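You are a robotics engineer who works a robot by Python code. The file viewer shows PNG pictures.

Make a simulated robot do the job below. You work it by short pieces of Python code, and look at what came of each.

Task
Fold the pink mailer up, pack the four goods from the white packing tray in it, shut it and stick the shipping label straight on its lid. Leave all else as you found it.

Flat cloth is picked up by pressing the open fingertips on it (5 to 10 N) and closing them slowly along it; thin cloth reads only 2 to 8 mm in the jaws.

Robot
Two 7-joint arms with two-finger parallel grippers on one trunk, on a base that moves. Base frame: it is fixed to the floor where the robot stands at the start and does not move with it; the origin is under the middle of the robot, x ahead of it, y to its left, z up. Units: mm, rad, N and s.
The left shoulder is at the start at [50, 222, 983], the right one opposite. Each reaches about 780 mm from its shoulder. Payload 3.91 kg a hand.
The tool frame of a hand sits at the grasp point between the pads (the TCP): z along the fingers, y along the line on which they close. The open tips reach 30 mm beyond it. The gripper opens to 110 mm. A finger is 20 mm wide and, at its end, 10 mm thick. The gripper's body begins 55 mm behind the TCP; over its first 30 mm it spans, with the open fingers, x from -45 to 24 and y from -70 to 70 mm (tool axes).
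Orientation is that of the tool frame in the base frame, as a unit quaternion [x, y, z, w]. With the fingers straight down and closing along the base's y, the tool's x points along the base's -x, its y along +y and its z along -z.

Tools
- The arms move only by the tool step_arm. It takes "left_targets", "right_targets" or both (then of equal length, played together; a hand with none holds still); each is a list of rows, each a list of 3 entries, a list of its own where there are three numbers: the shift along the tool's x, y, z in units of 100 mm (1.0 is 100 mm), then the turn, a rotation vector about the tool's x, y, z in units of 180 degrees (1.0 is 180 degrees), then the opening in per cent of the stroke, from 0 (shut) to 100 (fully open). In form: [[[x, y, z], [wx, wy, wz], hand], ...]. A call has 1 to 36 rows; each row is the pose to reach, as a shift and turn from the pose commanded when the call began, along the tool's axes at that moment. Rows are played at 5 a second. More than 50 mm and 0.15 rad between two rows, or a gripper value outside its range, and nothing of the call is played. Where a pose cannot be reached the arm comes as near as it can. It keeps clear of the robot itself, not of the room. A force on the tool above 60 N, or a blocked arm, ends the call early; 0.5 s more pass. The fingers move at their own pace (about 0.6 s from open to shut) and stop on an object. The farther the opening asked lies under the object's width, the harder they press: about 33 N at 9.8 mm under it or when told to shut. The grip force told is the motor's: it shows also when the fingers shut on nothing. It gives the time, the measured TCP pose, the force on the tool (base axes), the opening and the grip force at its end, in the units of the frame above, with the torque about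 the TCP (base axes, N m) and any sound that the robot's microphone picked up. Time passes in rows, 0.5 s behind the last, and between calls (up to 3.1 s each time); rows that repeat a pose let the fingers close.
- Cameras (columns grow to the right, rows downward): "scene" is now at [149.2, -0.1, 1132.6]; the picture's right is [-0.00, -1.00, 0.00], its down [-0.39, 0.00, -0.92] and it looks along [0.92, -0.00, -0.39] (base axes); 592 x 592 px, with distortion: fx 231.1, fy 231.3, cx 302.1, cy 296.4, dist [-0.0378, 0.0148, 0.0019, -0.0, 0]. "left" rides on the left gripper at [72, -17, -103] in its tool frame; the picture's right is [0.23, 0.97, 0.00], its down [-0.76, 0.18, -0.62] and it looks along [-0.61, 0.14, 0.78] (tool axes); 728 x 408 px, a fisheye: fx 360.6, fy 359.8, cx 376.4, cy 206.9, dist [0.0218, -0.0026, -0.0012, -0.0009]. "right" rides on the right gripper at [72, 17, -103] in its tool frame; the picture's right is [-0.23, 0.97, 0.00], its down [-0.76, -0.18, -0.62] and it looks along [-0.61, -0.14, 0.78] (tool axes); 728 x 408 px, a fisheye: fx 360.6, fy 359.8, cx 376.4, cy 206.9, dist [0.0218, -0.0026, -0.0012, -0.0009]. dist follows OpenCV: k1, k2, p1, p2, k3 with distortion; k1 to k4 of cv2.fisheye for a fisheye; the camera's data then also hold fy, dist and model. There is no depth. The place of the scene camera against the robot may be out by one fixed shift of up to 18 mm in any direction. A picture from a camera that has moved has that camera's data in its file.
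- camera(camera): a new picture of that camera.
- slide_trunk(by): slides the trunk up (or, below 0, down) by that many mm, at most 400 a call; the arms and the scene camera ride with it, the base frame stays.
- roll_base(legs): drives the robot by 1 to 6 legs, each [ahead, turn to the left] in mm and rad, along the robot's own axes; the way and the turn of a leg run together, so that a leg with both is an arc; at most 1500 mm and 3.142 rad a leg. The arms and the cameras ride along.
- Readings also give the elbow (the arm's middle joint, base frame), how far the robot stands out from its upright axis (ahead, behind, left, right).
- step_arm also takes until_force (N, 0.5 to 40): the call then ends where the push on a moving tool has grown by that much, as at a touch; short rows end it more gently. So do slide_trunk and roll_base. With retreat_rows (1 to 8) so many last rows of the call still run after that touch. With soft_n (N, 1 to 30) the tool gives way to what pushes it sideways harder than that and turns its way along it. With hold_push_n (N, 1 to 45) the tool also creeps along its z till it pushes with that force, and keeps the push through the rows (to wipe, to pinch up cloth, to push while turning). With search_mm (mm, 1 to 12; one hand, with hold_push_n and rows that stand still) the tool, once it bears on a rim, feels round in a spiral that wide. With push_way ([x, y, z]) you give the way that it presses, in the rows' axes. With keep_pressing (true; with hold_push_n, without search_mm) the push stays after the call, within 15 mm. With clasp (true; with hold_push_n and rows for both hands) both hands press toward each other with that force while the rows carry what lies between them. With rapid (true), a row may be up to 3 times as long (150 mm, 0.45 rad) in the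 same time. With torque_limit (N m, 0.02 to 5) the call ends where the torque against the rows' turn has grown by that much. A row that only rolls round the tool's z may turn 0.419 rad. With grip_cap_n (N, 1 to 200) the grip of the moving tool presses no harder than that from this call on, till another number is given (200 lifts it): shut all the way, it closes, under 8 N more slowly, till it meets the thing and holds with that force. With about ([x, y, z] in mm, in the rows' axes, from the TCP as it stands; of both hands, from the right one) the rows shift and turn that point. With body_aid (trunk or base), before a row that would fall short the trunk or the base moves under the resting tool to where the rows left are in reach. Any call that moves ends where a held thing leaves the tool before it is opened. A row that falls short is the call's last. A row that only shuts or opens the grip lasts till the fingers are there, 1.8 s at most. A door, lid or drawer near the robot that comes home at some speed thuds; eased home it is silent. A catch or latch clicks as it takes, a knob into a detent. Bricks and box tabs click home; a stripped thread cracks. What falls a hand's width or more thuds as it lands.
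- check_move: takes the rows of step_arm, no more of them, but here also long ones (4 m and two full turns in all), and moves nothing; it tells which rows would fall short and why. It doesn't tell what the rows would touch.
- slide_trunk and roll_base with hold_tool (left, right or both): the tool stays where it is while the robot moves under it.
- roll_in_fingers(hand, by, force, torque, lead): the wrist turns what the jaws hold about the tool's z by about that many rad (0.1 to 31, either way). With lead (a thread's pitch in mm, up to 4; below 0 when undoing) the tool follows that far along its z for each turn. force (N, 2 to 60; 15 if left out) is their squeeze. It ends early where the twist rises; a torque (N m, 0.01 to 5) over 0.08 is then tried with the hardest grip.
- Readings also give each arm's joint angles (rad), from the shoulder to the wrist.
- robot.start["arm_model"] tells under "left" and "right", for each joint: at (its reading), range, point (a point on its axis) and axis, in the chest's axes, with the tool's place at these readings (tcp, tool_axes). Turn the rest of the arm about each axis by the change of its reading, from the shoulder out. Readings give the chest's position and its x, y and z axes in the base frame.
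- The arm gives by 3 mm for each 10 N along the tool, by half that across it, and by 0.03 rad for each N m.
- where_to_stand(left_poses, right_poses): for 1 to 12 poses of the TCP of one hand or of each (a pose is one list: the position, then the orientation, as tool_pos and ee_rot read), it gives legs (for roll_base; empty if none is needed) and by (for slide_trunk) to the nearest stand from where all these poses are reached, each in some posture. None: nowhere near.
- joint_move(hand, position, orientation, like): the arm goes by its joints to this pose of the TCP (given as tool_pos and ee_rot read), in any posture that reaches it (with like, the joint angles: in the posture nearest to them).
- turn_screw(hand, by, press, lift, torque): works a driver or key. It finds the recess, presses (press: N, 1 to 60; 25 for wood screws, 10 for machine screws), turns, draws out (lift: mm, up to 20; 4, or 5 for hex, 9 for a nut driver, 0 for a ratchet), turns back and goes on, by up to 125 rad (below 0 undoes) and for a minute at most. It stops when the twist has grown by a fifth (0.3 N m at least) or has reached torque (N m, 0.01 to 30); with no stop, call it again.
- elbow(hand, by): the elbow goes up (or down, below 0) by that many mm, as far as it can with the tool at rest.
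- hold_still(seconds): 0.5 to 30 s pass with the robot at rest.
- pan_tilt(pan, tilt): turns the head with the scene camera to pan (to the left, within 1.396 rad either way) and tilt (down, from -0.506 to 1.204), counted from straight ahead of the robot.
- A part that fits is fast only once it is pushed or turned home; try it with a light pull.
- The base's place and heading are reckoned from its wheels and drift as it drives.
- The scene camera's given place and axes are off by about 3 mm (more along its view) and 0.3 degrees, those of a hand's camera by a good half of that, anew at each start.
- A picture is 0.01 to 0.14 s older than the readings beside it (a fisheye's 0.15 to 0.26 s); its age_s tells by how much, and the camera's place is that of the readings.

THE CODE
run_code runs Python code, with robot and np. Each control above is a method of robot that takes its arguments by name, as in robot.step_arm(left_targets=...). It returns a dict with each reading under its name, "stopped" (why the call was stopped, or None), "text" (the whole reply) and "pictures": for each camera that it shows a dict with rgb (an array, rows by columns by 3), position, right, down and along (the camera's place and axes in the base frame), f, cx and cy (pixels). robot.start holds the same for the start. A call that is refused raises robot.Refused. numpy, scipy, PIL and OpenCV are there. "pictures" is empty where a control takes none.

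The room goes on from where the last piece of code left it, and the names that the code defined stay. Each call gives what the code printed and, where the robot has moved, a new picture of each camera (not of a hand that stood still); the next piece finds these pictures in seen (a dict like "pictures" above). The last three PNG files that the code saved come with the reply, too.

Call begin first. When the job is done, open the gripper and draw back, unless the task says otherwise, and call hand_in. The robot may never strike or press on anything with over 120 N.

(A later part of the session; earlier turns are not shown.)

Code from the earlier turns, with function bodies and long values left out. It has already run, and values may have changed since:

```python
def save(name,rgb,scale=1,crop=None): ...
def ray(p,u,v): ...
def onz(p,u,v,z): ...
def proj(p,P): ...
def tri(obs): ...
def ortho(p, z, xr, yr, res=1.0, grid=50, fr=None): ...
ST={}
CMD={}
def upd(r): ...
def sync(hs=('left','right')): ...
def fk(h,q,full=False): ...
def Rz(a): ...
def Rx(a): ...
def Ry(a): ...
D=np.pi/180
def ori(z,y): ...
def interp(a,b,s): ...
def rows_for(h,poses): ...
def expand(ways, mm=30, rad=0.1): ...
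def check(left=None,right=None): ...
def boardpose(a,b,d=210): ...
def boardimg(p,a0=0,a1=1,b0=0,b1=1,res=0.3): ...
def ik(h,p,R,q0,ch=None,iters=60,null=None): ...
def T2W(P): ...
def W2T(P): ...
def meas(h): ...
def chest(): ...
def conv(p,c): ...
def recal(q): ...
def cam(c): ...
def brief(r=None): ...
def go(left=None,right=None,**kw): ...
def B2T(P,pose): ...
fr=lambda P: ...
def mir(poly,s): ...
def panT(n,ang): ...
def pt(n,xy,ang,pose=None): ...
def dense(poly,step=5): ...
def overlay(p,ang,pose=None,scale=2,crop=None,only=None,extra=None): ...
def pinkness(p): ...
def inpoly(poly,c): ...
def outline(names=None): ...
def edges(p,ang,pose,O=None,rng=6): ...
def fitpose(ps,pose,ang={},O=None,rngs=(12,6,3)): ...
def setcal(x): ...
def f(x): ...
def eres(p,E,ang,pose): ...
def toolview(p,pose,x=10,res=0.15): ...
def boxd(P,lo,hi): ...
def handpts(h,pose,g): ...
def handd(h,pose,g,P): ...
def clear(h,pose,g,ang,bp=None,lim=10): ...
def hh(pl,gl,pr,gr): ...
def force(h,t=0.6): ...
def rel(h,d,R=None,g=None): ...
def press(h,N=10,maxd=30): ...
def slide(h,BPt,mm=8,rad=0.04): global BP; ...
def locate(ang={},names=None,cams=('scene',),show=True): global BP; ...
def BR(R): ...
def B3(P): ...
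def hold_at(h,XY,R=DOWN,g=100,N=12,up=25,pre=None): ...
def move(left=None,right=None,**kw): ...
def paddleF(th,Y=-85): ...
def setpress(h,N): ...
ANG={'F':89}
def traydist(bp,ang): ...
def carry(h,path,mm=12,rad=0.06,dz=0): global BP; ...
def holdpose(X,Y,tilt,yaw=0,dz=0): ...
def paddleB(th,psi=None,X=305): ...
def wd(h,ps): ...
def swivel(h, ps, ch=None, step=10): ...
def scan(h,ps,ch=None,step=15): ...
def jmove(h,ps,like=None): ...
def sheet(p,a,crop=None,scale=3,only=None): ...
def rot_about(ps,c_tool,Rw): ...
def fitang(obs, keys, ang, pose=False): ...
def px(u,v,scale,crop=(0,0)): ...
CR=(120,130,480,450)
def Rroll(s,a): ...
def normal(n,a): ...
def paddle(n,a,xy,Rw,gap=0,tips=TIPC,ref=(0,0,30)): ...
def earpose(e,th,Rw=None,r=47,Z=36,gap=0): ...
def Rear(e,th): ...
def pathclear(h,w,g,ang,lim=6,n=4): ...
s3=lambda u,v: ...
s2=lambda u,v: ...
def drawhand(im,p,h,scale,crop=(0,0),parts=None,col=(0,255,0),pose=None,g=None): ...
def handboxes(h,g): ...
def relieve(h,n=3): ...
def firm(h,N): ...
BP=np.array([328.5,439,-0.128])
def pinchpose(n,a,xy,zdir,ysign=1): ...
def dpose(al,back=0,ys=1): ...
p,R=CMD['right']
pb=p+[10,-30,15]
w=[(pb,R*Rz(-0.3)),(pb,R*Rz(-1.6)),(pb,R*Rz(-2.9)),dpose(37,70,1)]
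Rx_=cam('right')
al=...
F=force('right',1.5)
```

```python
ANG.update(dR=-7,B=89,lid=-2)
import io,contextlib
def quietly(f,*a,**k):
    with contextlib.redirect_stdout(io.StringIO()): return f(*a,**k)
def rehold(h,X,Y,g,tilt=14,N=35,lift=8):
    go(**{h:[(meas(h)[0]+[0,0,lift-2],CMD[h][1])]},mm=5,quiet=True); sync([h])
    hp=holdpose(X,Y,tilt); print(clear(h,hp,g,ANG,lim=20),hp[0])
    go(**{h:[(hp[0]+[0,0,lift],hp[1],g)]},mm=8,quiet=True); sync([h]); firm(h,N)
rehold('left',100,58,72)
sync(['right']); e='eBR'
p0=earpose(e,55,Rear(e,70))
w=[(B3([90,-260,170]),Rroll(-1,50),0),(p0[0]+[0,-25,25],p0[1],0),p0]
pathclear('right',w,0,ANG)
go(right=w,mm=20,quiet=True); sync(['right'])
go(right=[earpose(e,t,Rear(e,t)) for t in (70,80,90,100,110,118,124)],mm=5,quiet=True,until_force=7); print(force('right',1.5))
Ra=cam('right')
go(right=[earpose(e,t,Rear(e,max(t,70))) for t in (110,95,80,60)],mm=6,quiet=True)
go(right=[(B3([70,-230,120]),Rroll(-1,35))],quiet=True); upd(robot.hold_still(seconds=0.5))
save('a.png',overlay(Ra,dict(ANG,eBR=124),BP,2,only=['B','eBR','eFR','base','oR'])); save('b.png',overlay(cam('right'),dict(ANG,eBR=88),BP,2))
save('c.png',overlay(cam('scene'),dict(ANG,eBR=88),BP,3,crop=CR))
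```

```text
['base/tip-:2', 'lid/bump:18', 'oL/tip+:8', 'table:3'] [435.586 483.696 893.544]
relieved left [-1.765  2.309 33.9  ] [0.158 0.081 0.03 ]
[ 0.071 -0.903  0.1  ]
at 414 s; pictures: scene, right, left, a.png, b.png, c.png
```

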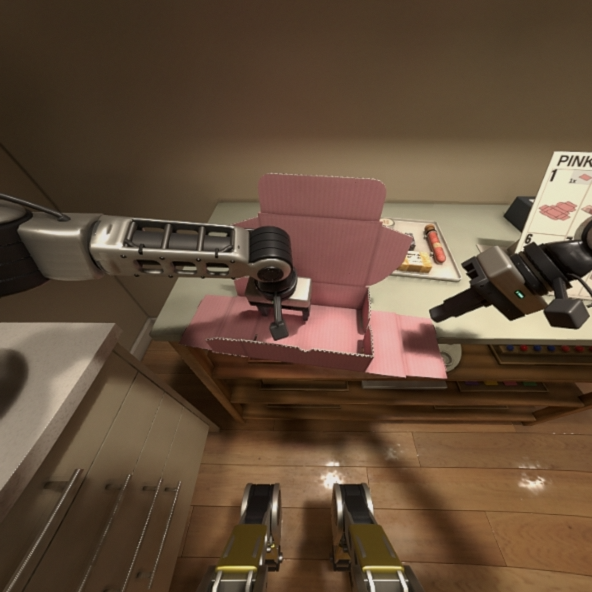

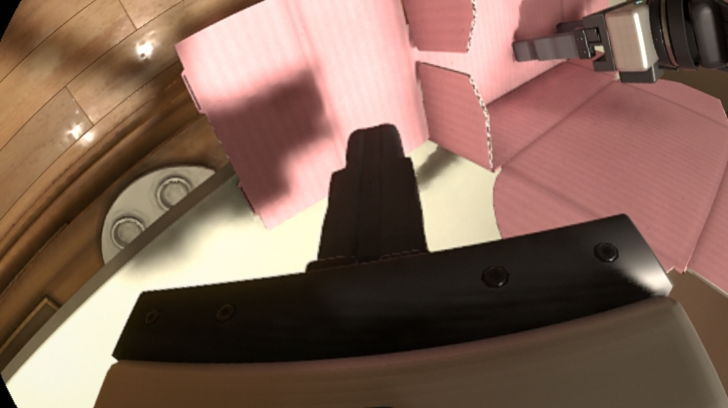

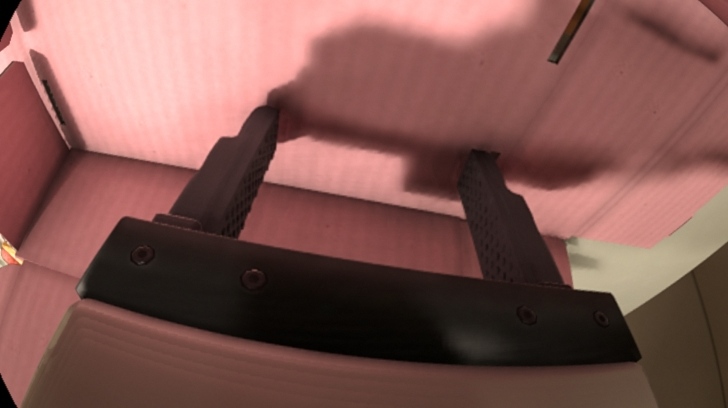

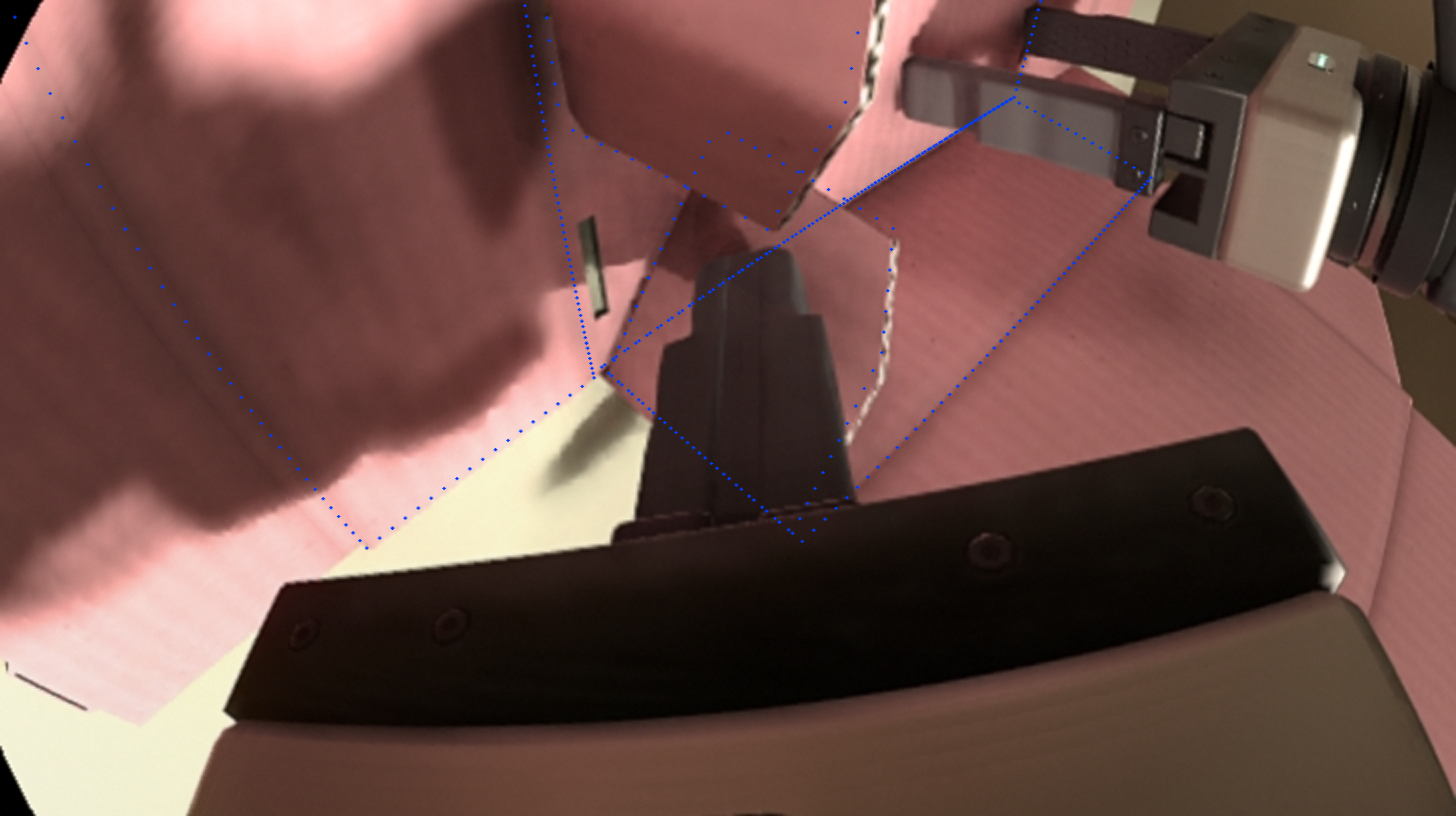

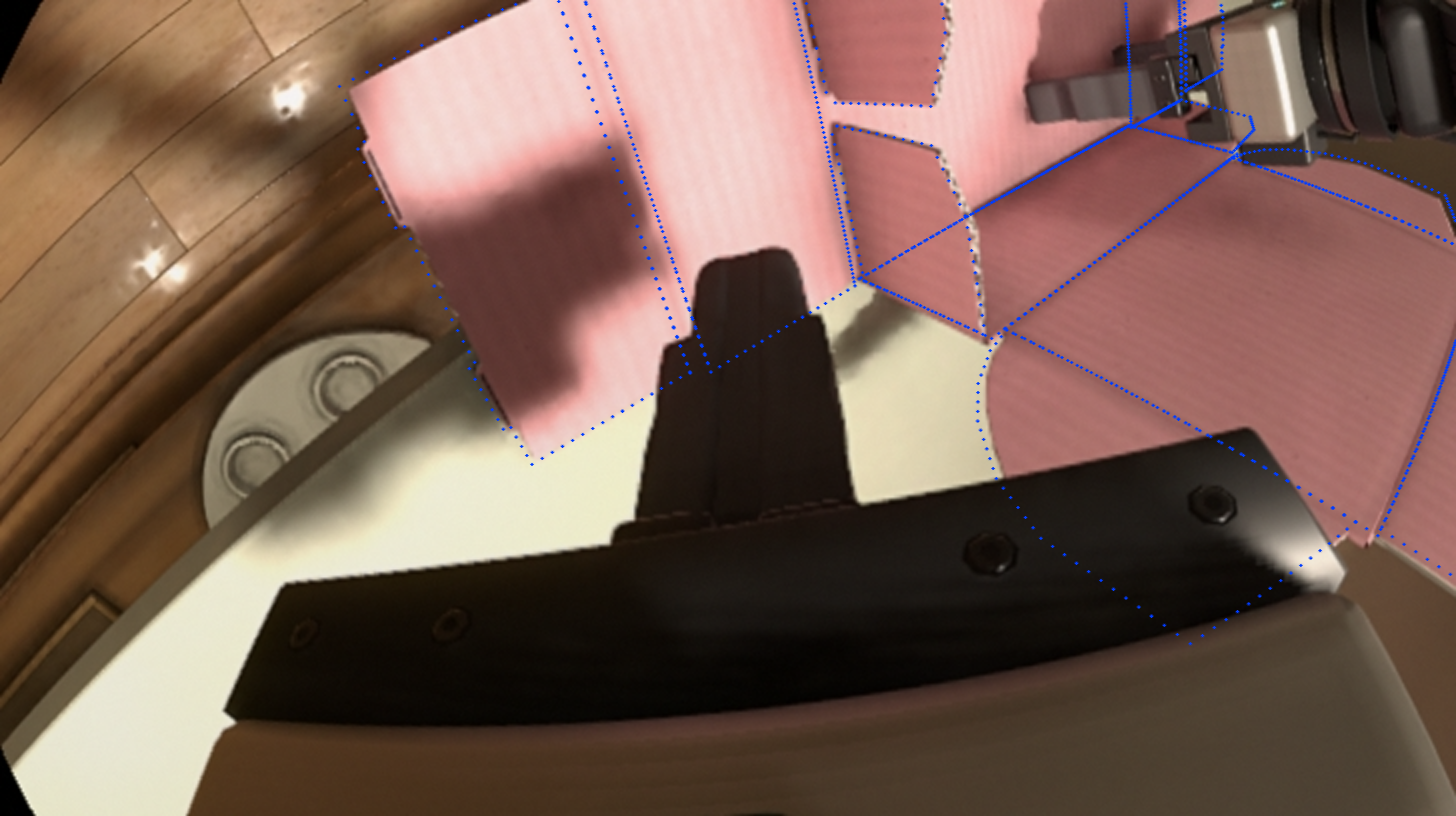

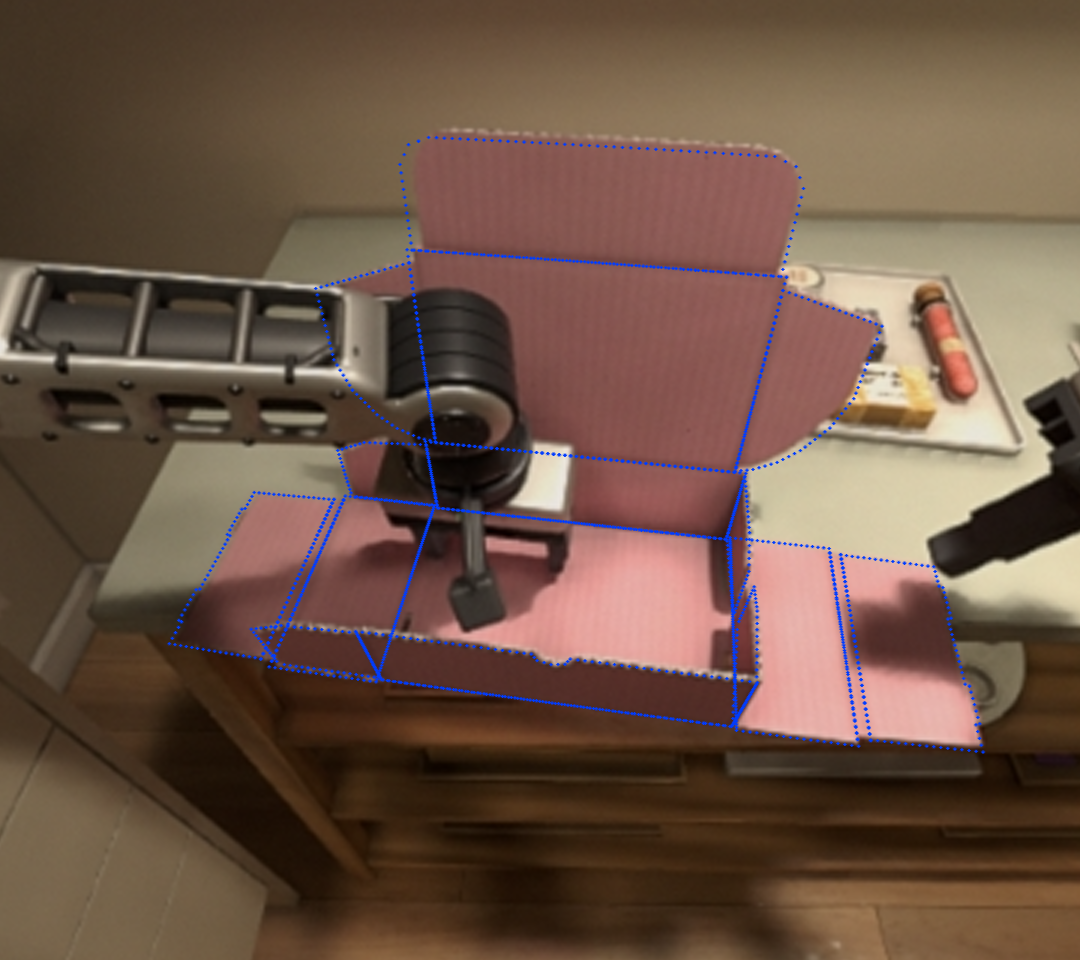

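```python
YC=115.8; LO=73.0; LS=7.6
def S3(s,X,y,z): return B3([X,s*(YC-y),z])
def chain(th,ph):
    dirv=lambda a:np.array([-np.cos(a*D),np.sin(a*D)])
    H=LO*dirv(th)+LS*dirv(th+ph/2); psi=th+ph
    return H,dirv(psi),np.array([np.sin(psi*D),np.cos(psi*D)])
def sidepose(s,PB,rho,w,X):
    d=np.array([np.sin(rho*D),-np.cos(rho*D)]); e=np.array([np.cos(rho*D),np.sin(rho*D)])
    T=PB-30*d-w/2*e
    return S3(s,X,T[0],T[1]),Rroll(s,rho),w/1.1
def liftpose(s,th,ph,X,w=0,rho=45,r=48):
    H,p,n=chain(th,ph); d=np.array([np.sin(rho*D),-np.cos(rho*D)]); e=np.array([np.cos(rho*D),np.sin(rho*D)])
    if d@n<0: C=H+70*p-n*1.3+d*(70-r)      # the free edge rides on the finger's back
    else: C=H+r*p-n*1.3
    return sidepose(s,C-(9.5*e if e@n>0 else 0),rho,w,X)
def rollpose(s,psi,X=74,r=45,gap=1.0):
    H,p,n=chain(90,psi-90); C=H+r*p-n*1.3
    if psi<=135: return liftpose(s,90,psi-90,X,62,45,r)
    zA=np.interp(psi,[135,150,165,180,210,240,260,270],[62,60,58,55,42,32,28.5,28]); PA=np.array([-1.3-gap-np.interp(psi,[135,165],[3,0]),zA])
    v=C-PA; return sidepose(s,C,np.degrees(np.arctan2(v[1],v[0])),np.linalg.norm(v),X)
def sang(s,th,ph): n='L' if s>0 else 'R'; return dict(ANG,**{'o'+n:th,'s'+n:ph/2,'i'+n:ph/2})
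ANG.update(eBR=88,eFR=87)
LIFT=[(-6,0,22,0),(0,3,22,0),(5,8,22,0),(10,12,22,0),(17,15,22,0),(25,18,25,0),(33,20,35,10),(42,20,50,30),(52,20,65,50),(62,20,74,62),(72,20,74,62),(82,20,74,62),(90,20,74,62)]
for th,ph,X,w in LIFT:
    ps=liftpose(-1,th,ph,X,w); print(th,ps[0].round(),wd('right',ps)[1],clear('right',ps,ps[2],sang(-1,th,ph),lim=10),hh(meas('left'),72,ps,ps[2]).round())
for psi in (120,135,150,165,180,195,210,225,240,255,265,270):
    ps=rollpose(-1,psi); print(psi,ps[0].round(),'w%.0f'%(ps[2]*1.1),clear('right',ps,ps[2],sang(-1,90,psi-90),lim=6),hh(meas('left'),72,ps,ps[2]).round())
```

```text
-6 [315. 161. 843.] 367 ['iR/tip+:0'] 264.0
0 [315. 160. 863.] 357 ['iR/tip+:0'] 261.0
5 [315. 162. 882.] 346 ['iR/tip+:0'] 254.0
10 [316. 166. 900.] 336 ['iR/tip+:1'] 246.0
17 [316. 173. 920.] 325 ['iR/tip+:1'] 235.0
25 [321. 185. 942.] 314 ['iR/tip+:1'] 220.0
33 [332. 193. 954.] 316 ['iR/tip+:2'] 206.0
42 [348. 198. 961.] 325 ['iR/tip+:2'] 192.0
52 [364. 207. 967.] 334 ['iR/tip+:2'] 174.0
62 [375. 221. 973.] 337 ['iR/tip+:2'] 154.0
72 [378. 242. 979.] 331 ['iR/tip+:2'] 132.0
82 [381. 264. 981.] 328 ['iR/tip+:2'] 110.0
90 [383. 282. 980.] 327 ['iR/tip+:2'] 93.0
120 [384. 288. 974.] w62 ['iR/tip+:2'] 86.0
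135 [385. 299. 966.] w62 ['iR/tip+:1'] 75.0
150 [387. 313. 964.] w63 ['eFR/tip-:4', 'eBR/tip-:6', 'oR/tip-:5', 'iR/tip+:1'] 60.0
165 [388. 321. 961.] w60 ['eFR/tip-:2', 'eBR/tip-:4', 'oR/tip-:4', 'iR/tip+:1'] 53.0
180 [389. 326. 956.] w58 ['eFR/tip-:2', 'eBR/tip-:3', 'oR/tip-:3', 'iR/tip+:1'] 50.0
195 [389. 328. 947.] w55 ['eFR/tip-:2', 'eBR/tip-:3', 'oR/tip-:3', 'iR/tip+:1'] 51.0
210 [389. 329. 939.] w50 ['eFR/tip-:2', 'eBR/tip-:3', 'oR/tip-:3', 'iR/tip+:1'] 51.0
225 [389. 328. 931.] w43 ['eFR/tip-:2', 'eBR/tip-:4', 'oR/tip-:3', 'iR/tip+:1'] 46.0
240 [388. 325. 925.] w34 ['eFR/tip-:2', 'eBR/tip-:3', 'oR/tip-:3', 'iR/tip+:1'] 45.0
255 [388. 322. 921.] w23 ['eFR/tip-:2', 'eBR/tip-:3', 'oR/tip-:3', 'sR/f-:6', 'iR/tip+:0'] 44.0
265 [388. 319. 919.] w15 ['eFR/tip-:2', 'eBR/tip-:3', 'oR/tip-:3', 'sR/f+:3', 'iR/tip+:0'] 44.0
270 [388. 318. 919.] w11 ['eFR/f-:2', 'eBR/tip-:3', 'oR/tip-:3', 'sR/f+:0', 'iR/tip+:0'] 44.0
at 414 s; pictures: none, as the robot has not moved
```

```python
sync(['right']); s=-1
p0=liftpose(s,-7,0,22,0); pre=(p0[0]-p0[1].apply([0,0,40]),p0[1],0)
w=[(pre[0]+[0,0,70],p0[1],0),pre,p0]
pathclear('right',w,0,ANG)
assert check(right=w+[liftpose(s,*a) for a in LIFT[1:]]+[rollpose(s,p) for p in (135,165,195,225,255,270)])
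go(right=w[:2],mm=20,quiet=True); sync(['right']); go(right=[p0],mm=8,quiet=True)
r=go(right=[liftpose(s,*a) for a in LIFT[1:8]],mm=5,quiet=True,until_force=8); print(force('right',1))
a=sang(s,42,20)
save('a.png',overlay(cam('right'),a,BP,2,only=['oR','sR','iR','eFR','eBR'])); save('b.png',overlay(cam('scene'),a,BP,3,crop=CR))
```

```text
! right off cmd by [-0.7 -3.5 -1.1] mm 0.003 rad
[-0.823  0.046 -0.3  ]
at 426 s; pictures: scene, right, a.png, b.png
```

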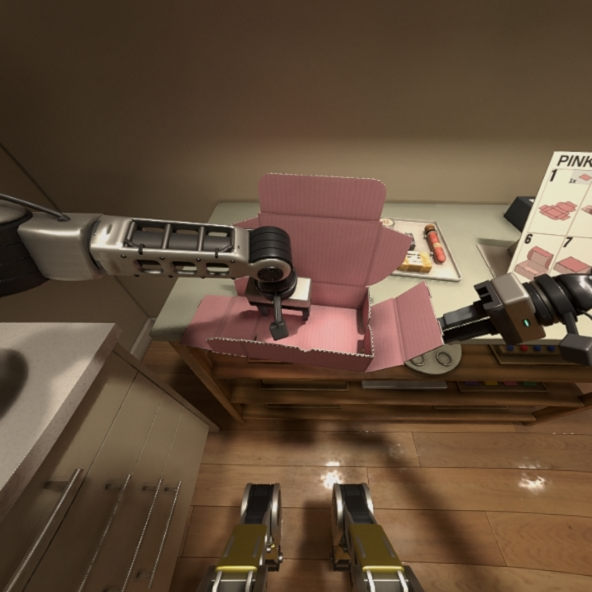

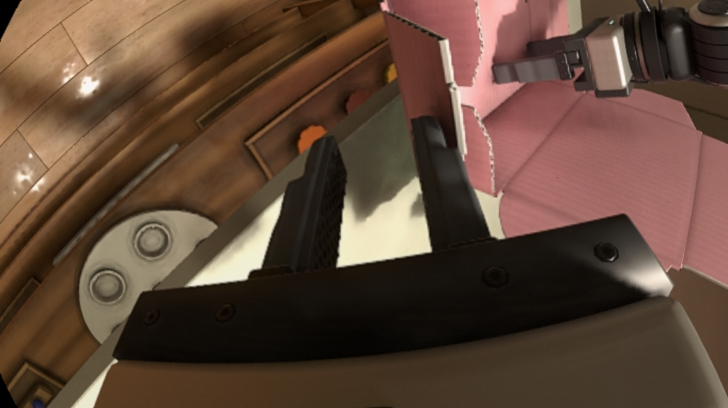

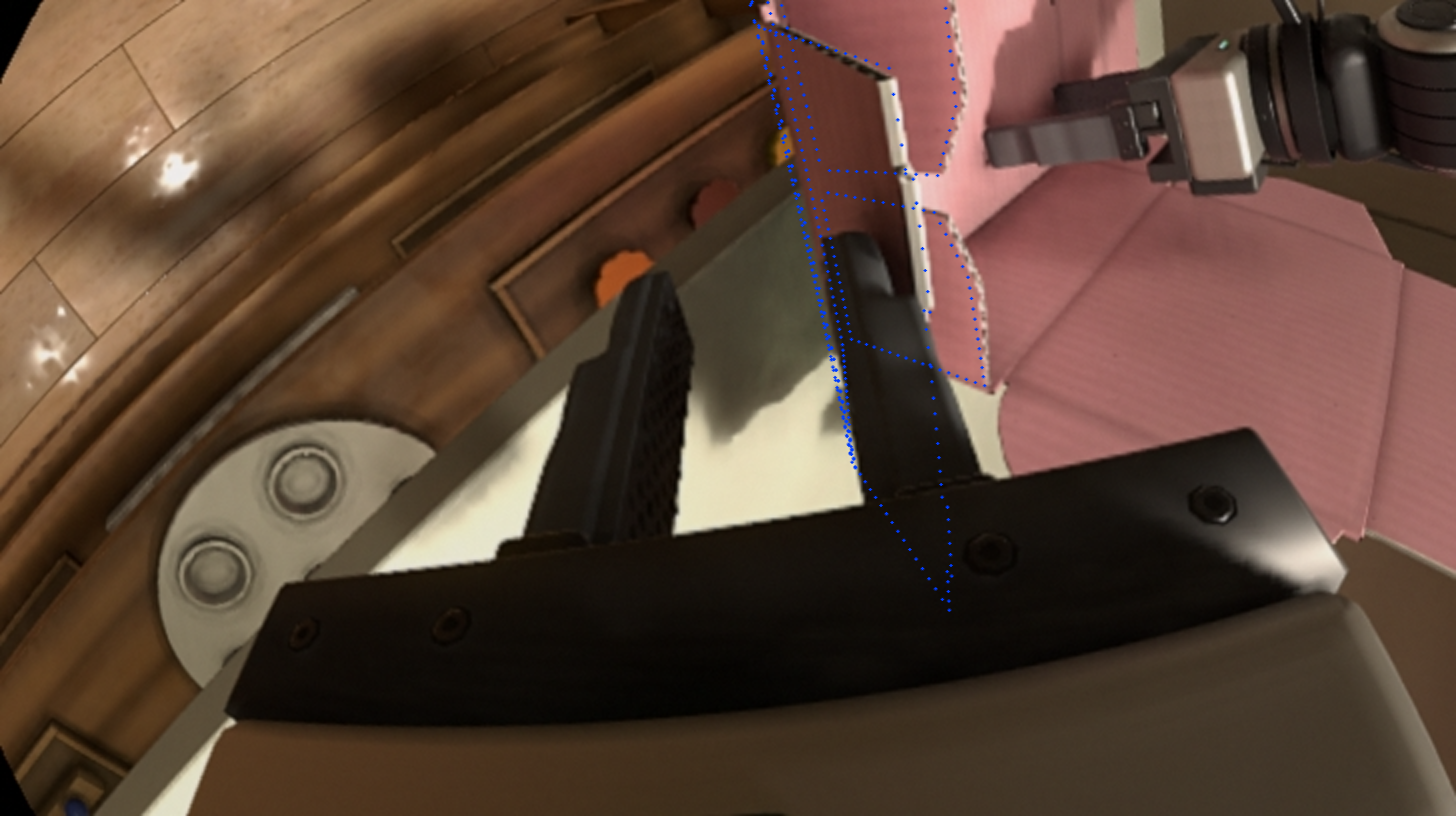

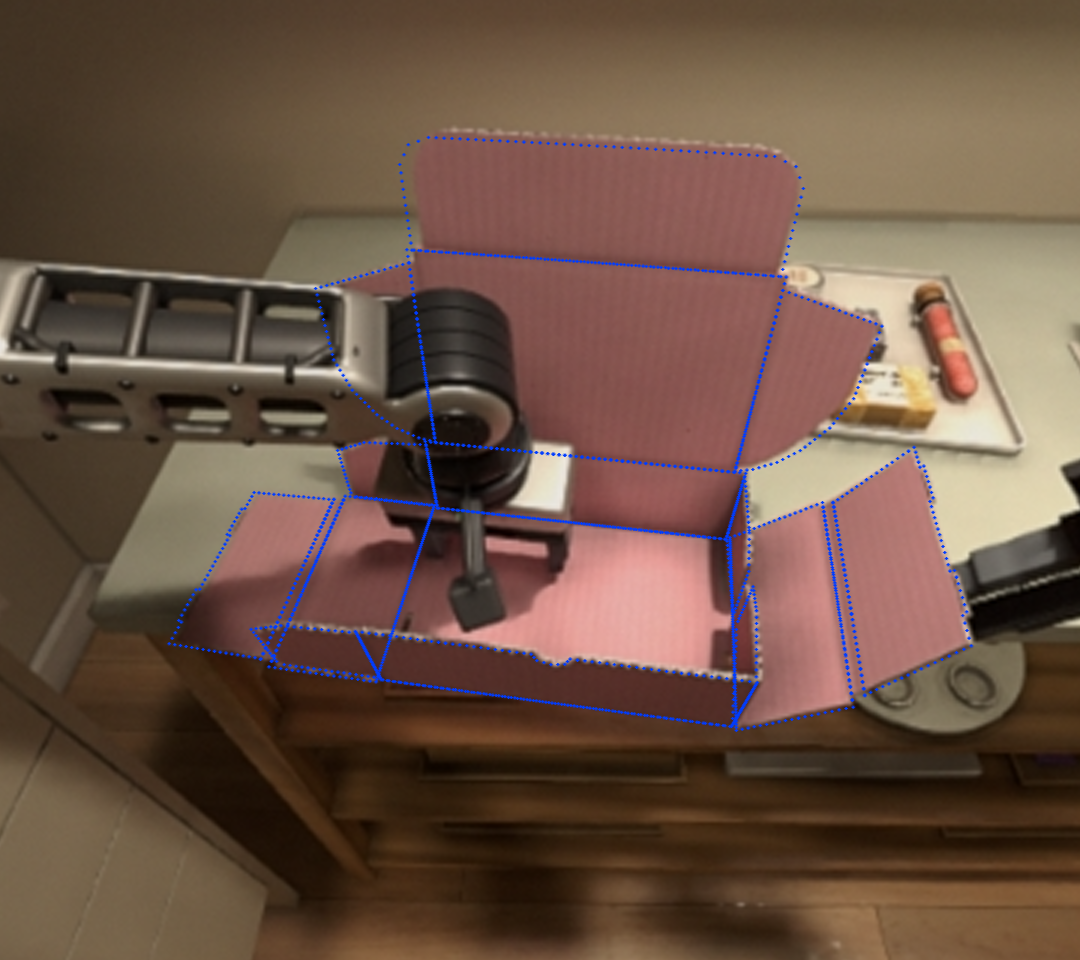

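```python
r=go(right=[liftpose(s,*a) for a in LIFT[8:]],mm=5,quiet=True,until_force=8); print(force('right',1))
a=sang(s,90,20); save('a.png',overlay(cam('right'),a,BP,2,only=['oR','sR','iR','eFR','eBR']))
if not r['stopped']:
    r=go(right=[rollpose(s,p) for p in (120,135,150,165)],mm=4,rad=0.05,quiet=True,until_force=9); print(force('right',1),ST['right_grip_width'])
    a=sang(s,90,75)
save('b.png',overlay(cam('right'),a,BP,2,only=['oR','sR','iR','eFR','eBR'])); save('c.png',overlay(cam('scene'),a,BP,4,crop=(250,200,480,420),only=['oR','sR','iR','F','B']))
```

```text
[ 0.119 -2.217 -1.   ]
[ 2.171 -0.705  2.5  ] 60.3
at 436 s; pictures: scene, right, a.png, b.png, c.png
```

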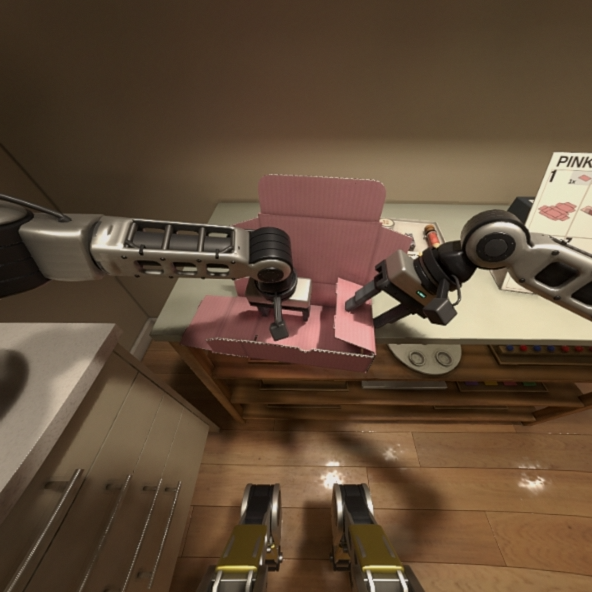

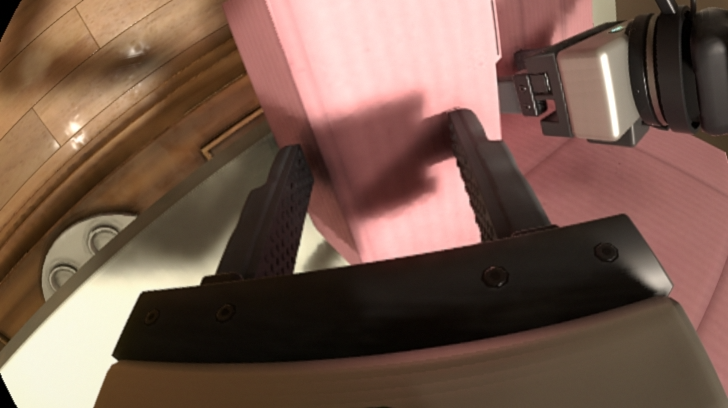

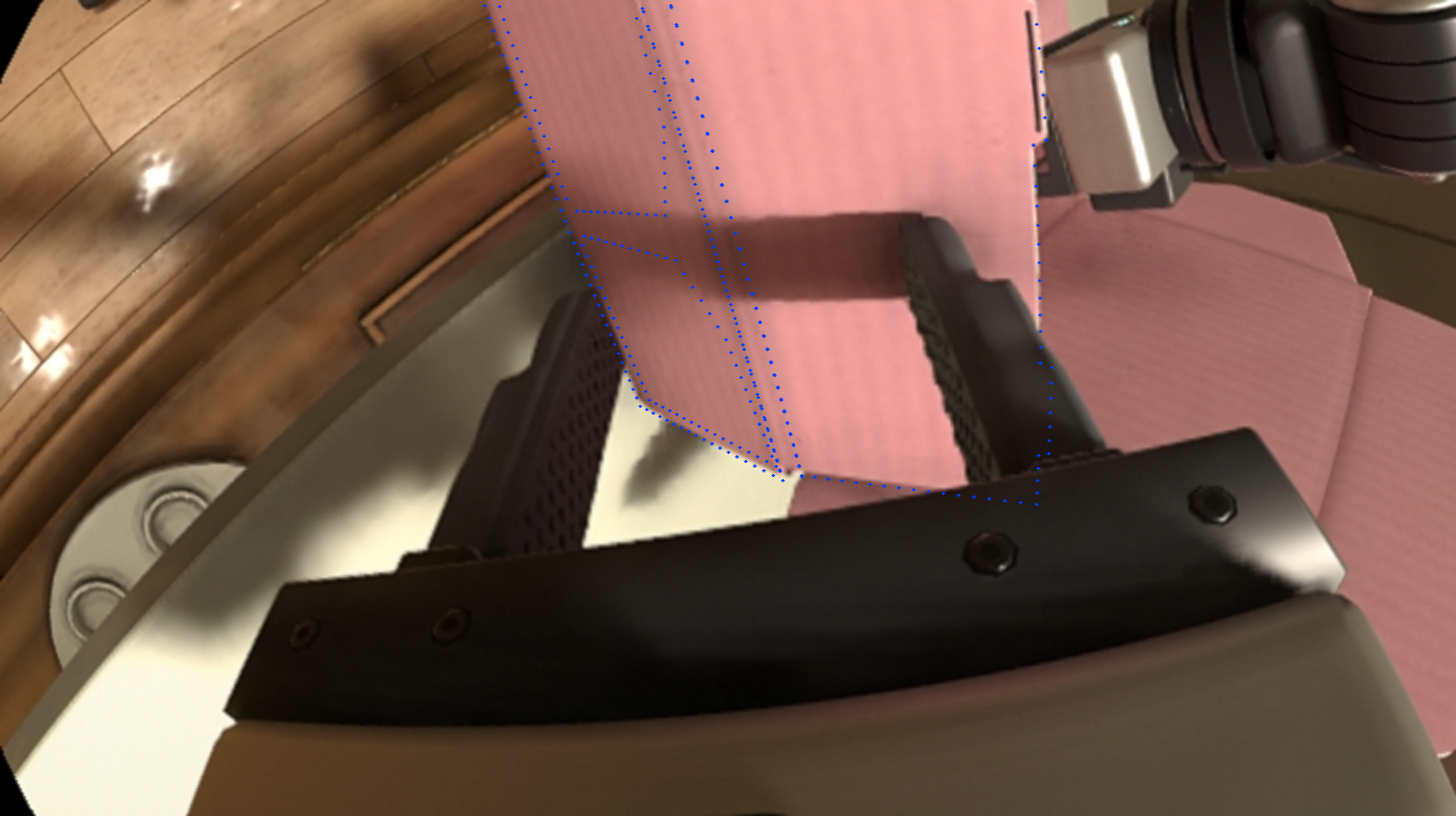

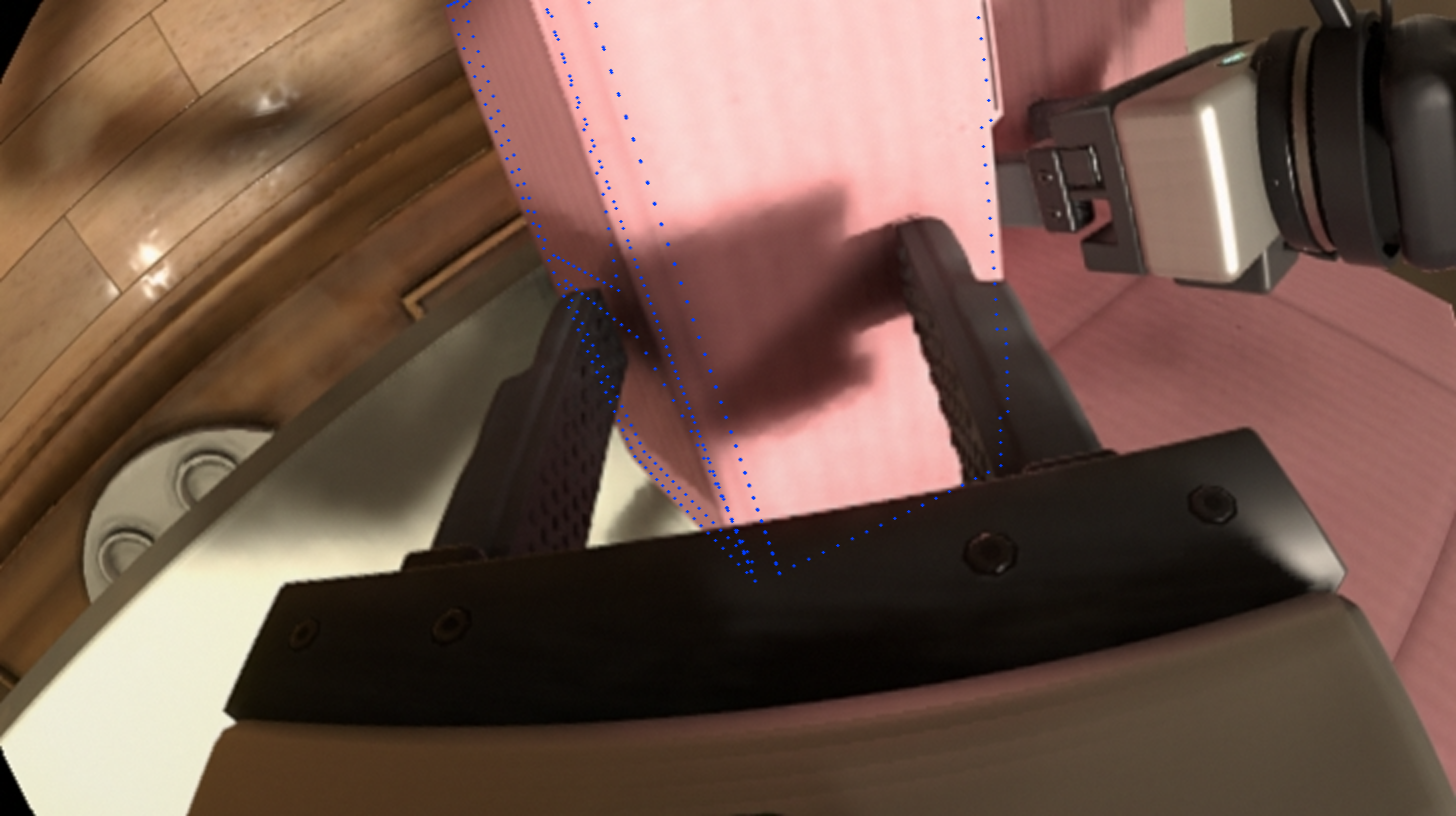

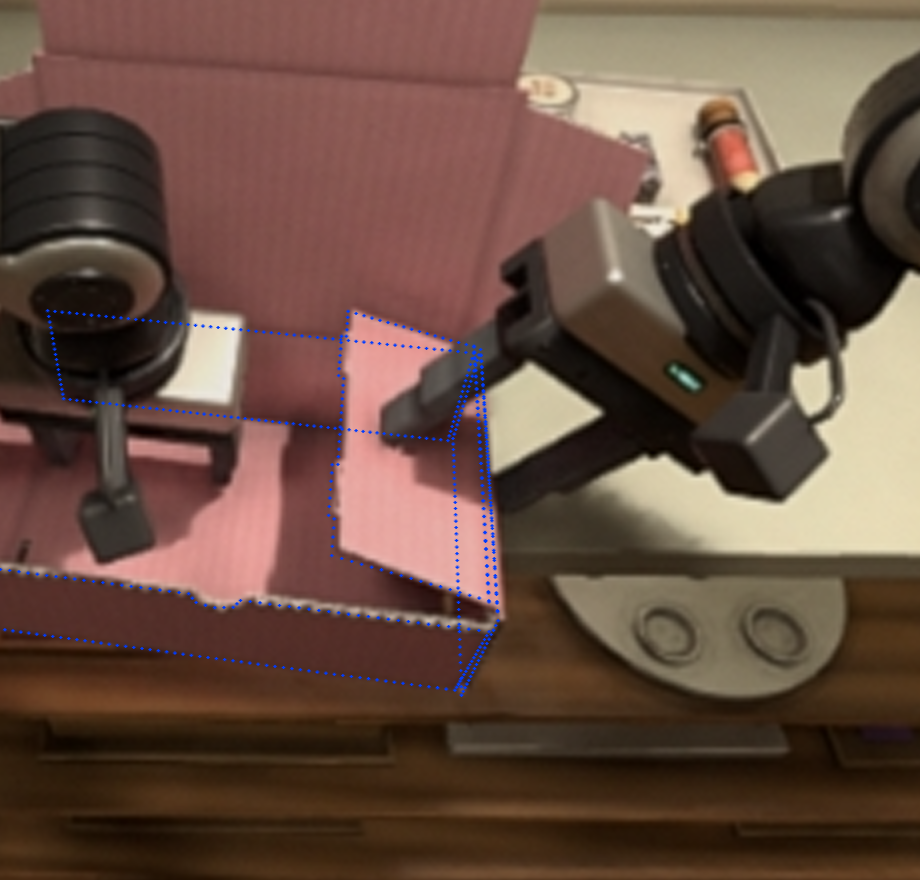

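```python
for ps_ in ((175,185,195),(205,215,225),(235,245)):
    r=go(right=[rollpose(s,p,gap=0.5) for p in ps_],mm=4,rad=0.05,quiet=True,until_force=10); print(ps_[-1],force('right',1),ST['right_grip_width'],ST['right_gripper_force'],[l for l in r['text'].split('\n') if 'sound' in l or 'click' in l])
    if r['stopped']: break
a=sang(s,90,ps_[-1]-90)
save('a.png',overlay(cam('right'),a,BP,2,only=['oR','sR','iR'])); save('b.png',overlay(cam('scene'),a,BP,4,crop=(250,200,480,420),only=['oR','sR','iR','F','B']))
save('c.png',cam('left')['rgb'],4,(0,0,300,260))
```

```text
195 [-1.062 -0.305  0.8  ] 55.2 2.2 []
  ! right off cmd by [-0.2 -1.3  3.2] mm 0.010 rad
225 [-0.263  1.375  2.2  ] 42.7 1.0 []
245 [-0.932  1.145  2.2  ] 29.7 1.4 []
at 444 s; pictures: scene, right, a.png, b.png, c.png
```

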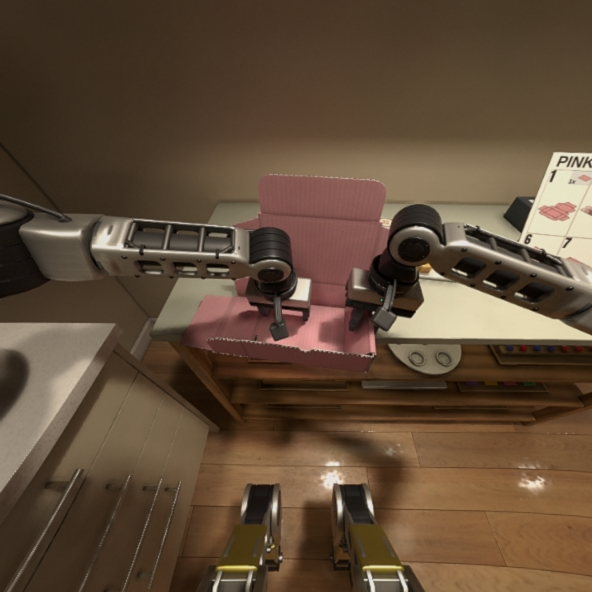

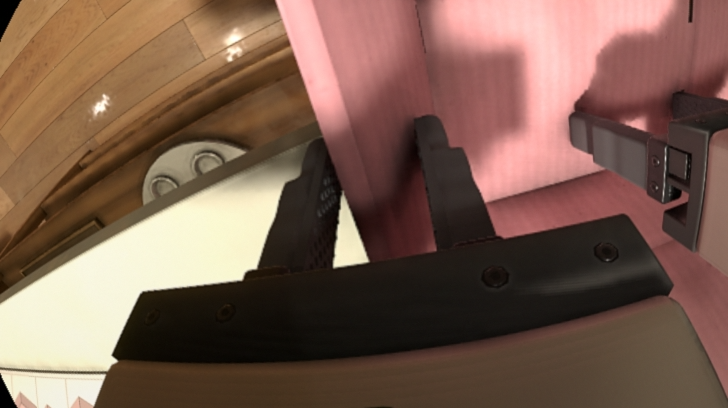

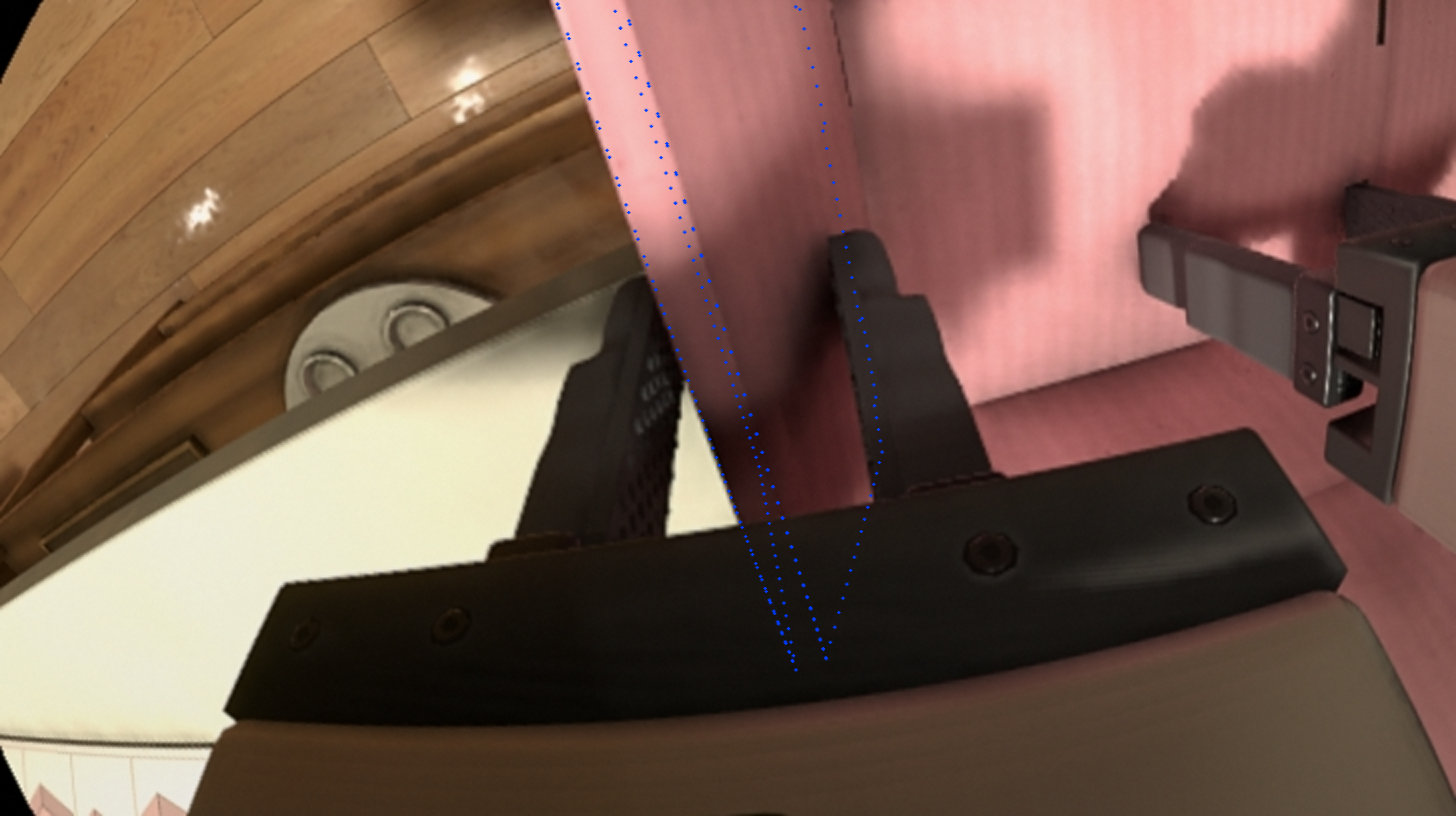

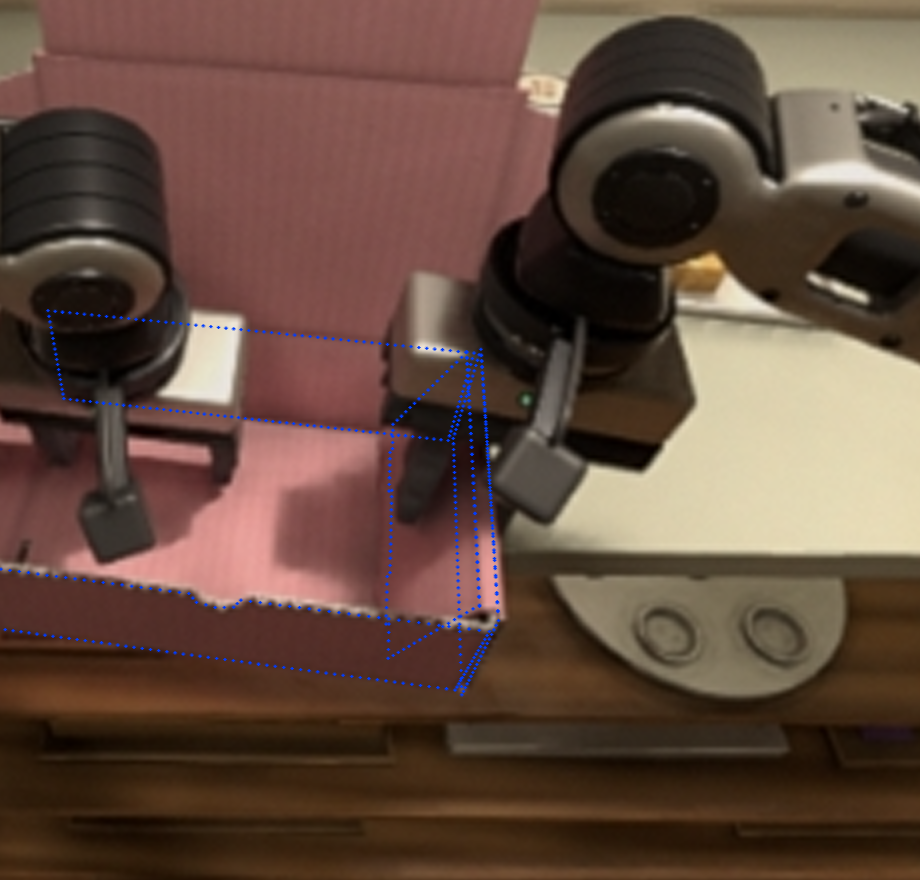

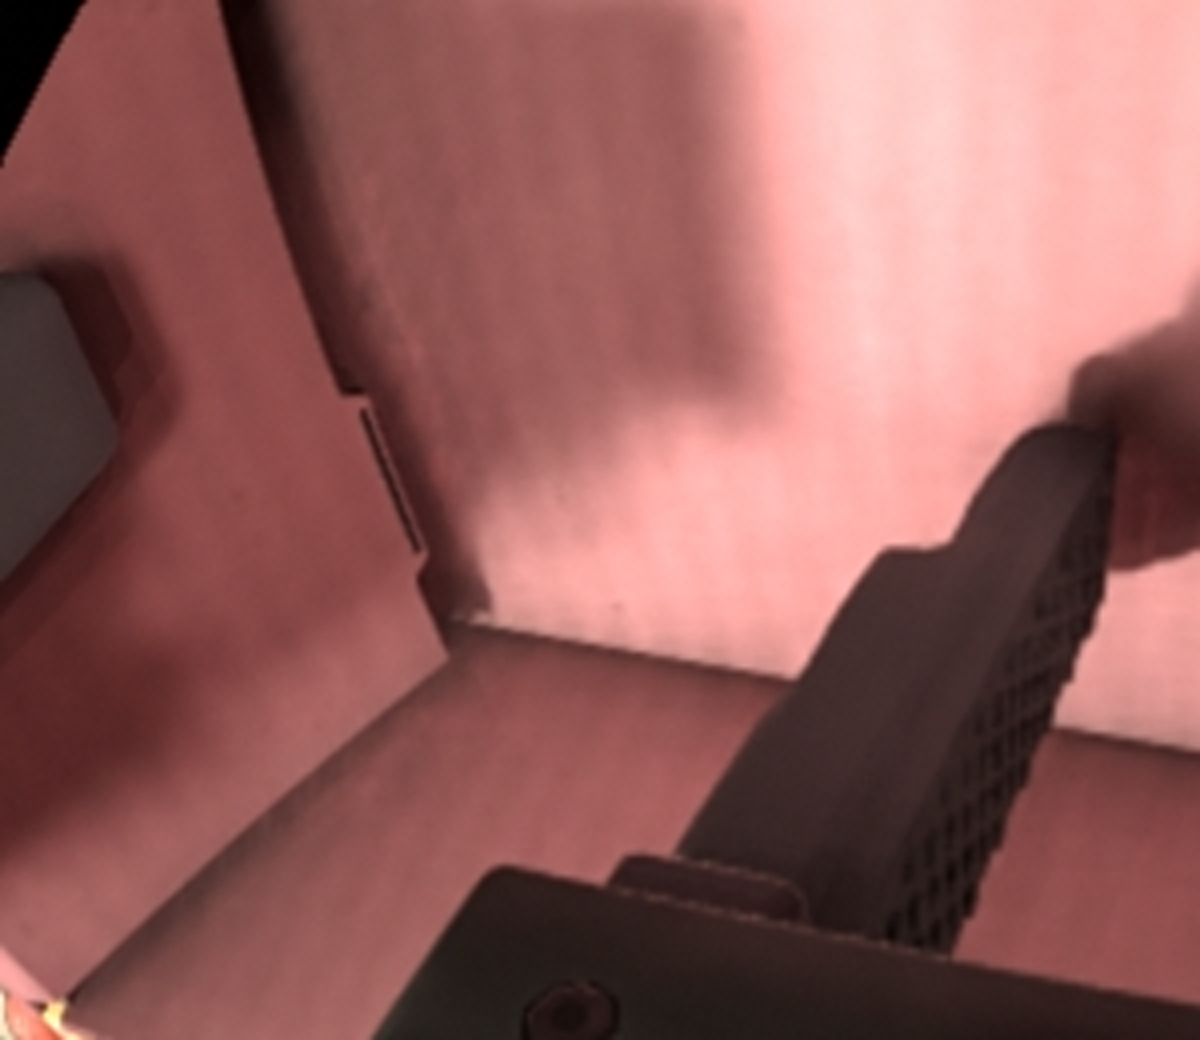

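```python
for ps_ in ((252,258),(264,270)):
    r=go(right=[rollpose(s,p,gap=0.5) for p in ps_],mm=2,rad=0.03,until_force=12)
    if r['stopped']: break
print(force('right',1),ST['right_grip_width'],ST['right_gripper_force']); print(ST['text'][-300:])
save('a.png',cam('left')['rgb'],4,(0,0,300,260))
```

```text
t=444.8 stopped=None
  l p=[434.4, 481.3, 894.3] F=[-0.9, 0.5, 33.3] T=[0.28, 0.04, 0.01] w=79.1 gf=0.2 q=[1.43, 0.44, -1.76, 1.81, 1.12, -1.29, 1.33]
  r p=[387.7, 321.4, 923.8] F=[0.5, 2.1, 5.7] T=[0.09, 0.06, -0.03] w=22.1 gf=7.2 q=[1.07, 0.65, -1.23, 1.97, 1.23, -1.67, 1.37]
t=445.7 stopped=None
  l p=[434.4, 481.3, 894.3] F=[-1.3, -1.6, 33.3] T=[0.41, 0.01, 0.02] w=79.1 gf=0.1 q=[1.43, 0.44, -1.76, 1.81, 1.12, -1.29, 1.33]
  r p=[387.8, 320.9, 924.5] F=[-0.9, 7.3, 8.6] T=[0.78, 0.01, -0.03] w=20.1 gf=27.2 q=[1.09, 0.63, -1.24, 1.96, 1.23, -1.7, 1.38]
[-0.469  7.241  8.   ] 20.1 27.4
-4.0, 1074.0]
trunk travel left (down, up): [-425.0, 57.0]
robot x, y, heading: [78.2, 420.5, -0.175]
stands out: [466.0, 293.0, 389.0, 447.0]
chest position: [77.1, 418.7, 1183.9]
chest axes: [[0.9852, -0.1715, 0.003], [0.1715, 0.9852, -0.0005], [-0.0028, 0.001, 1.0]]
head pan, tilt: [-0.002, 0.85]
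at 447 s; pictures: scene, right, a.png
```

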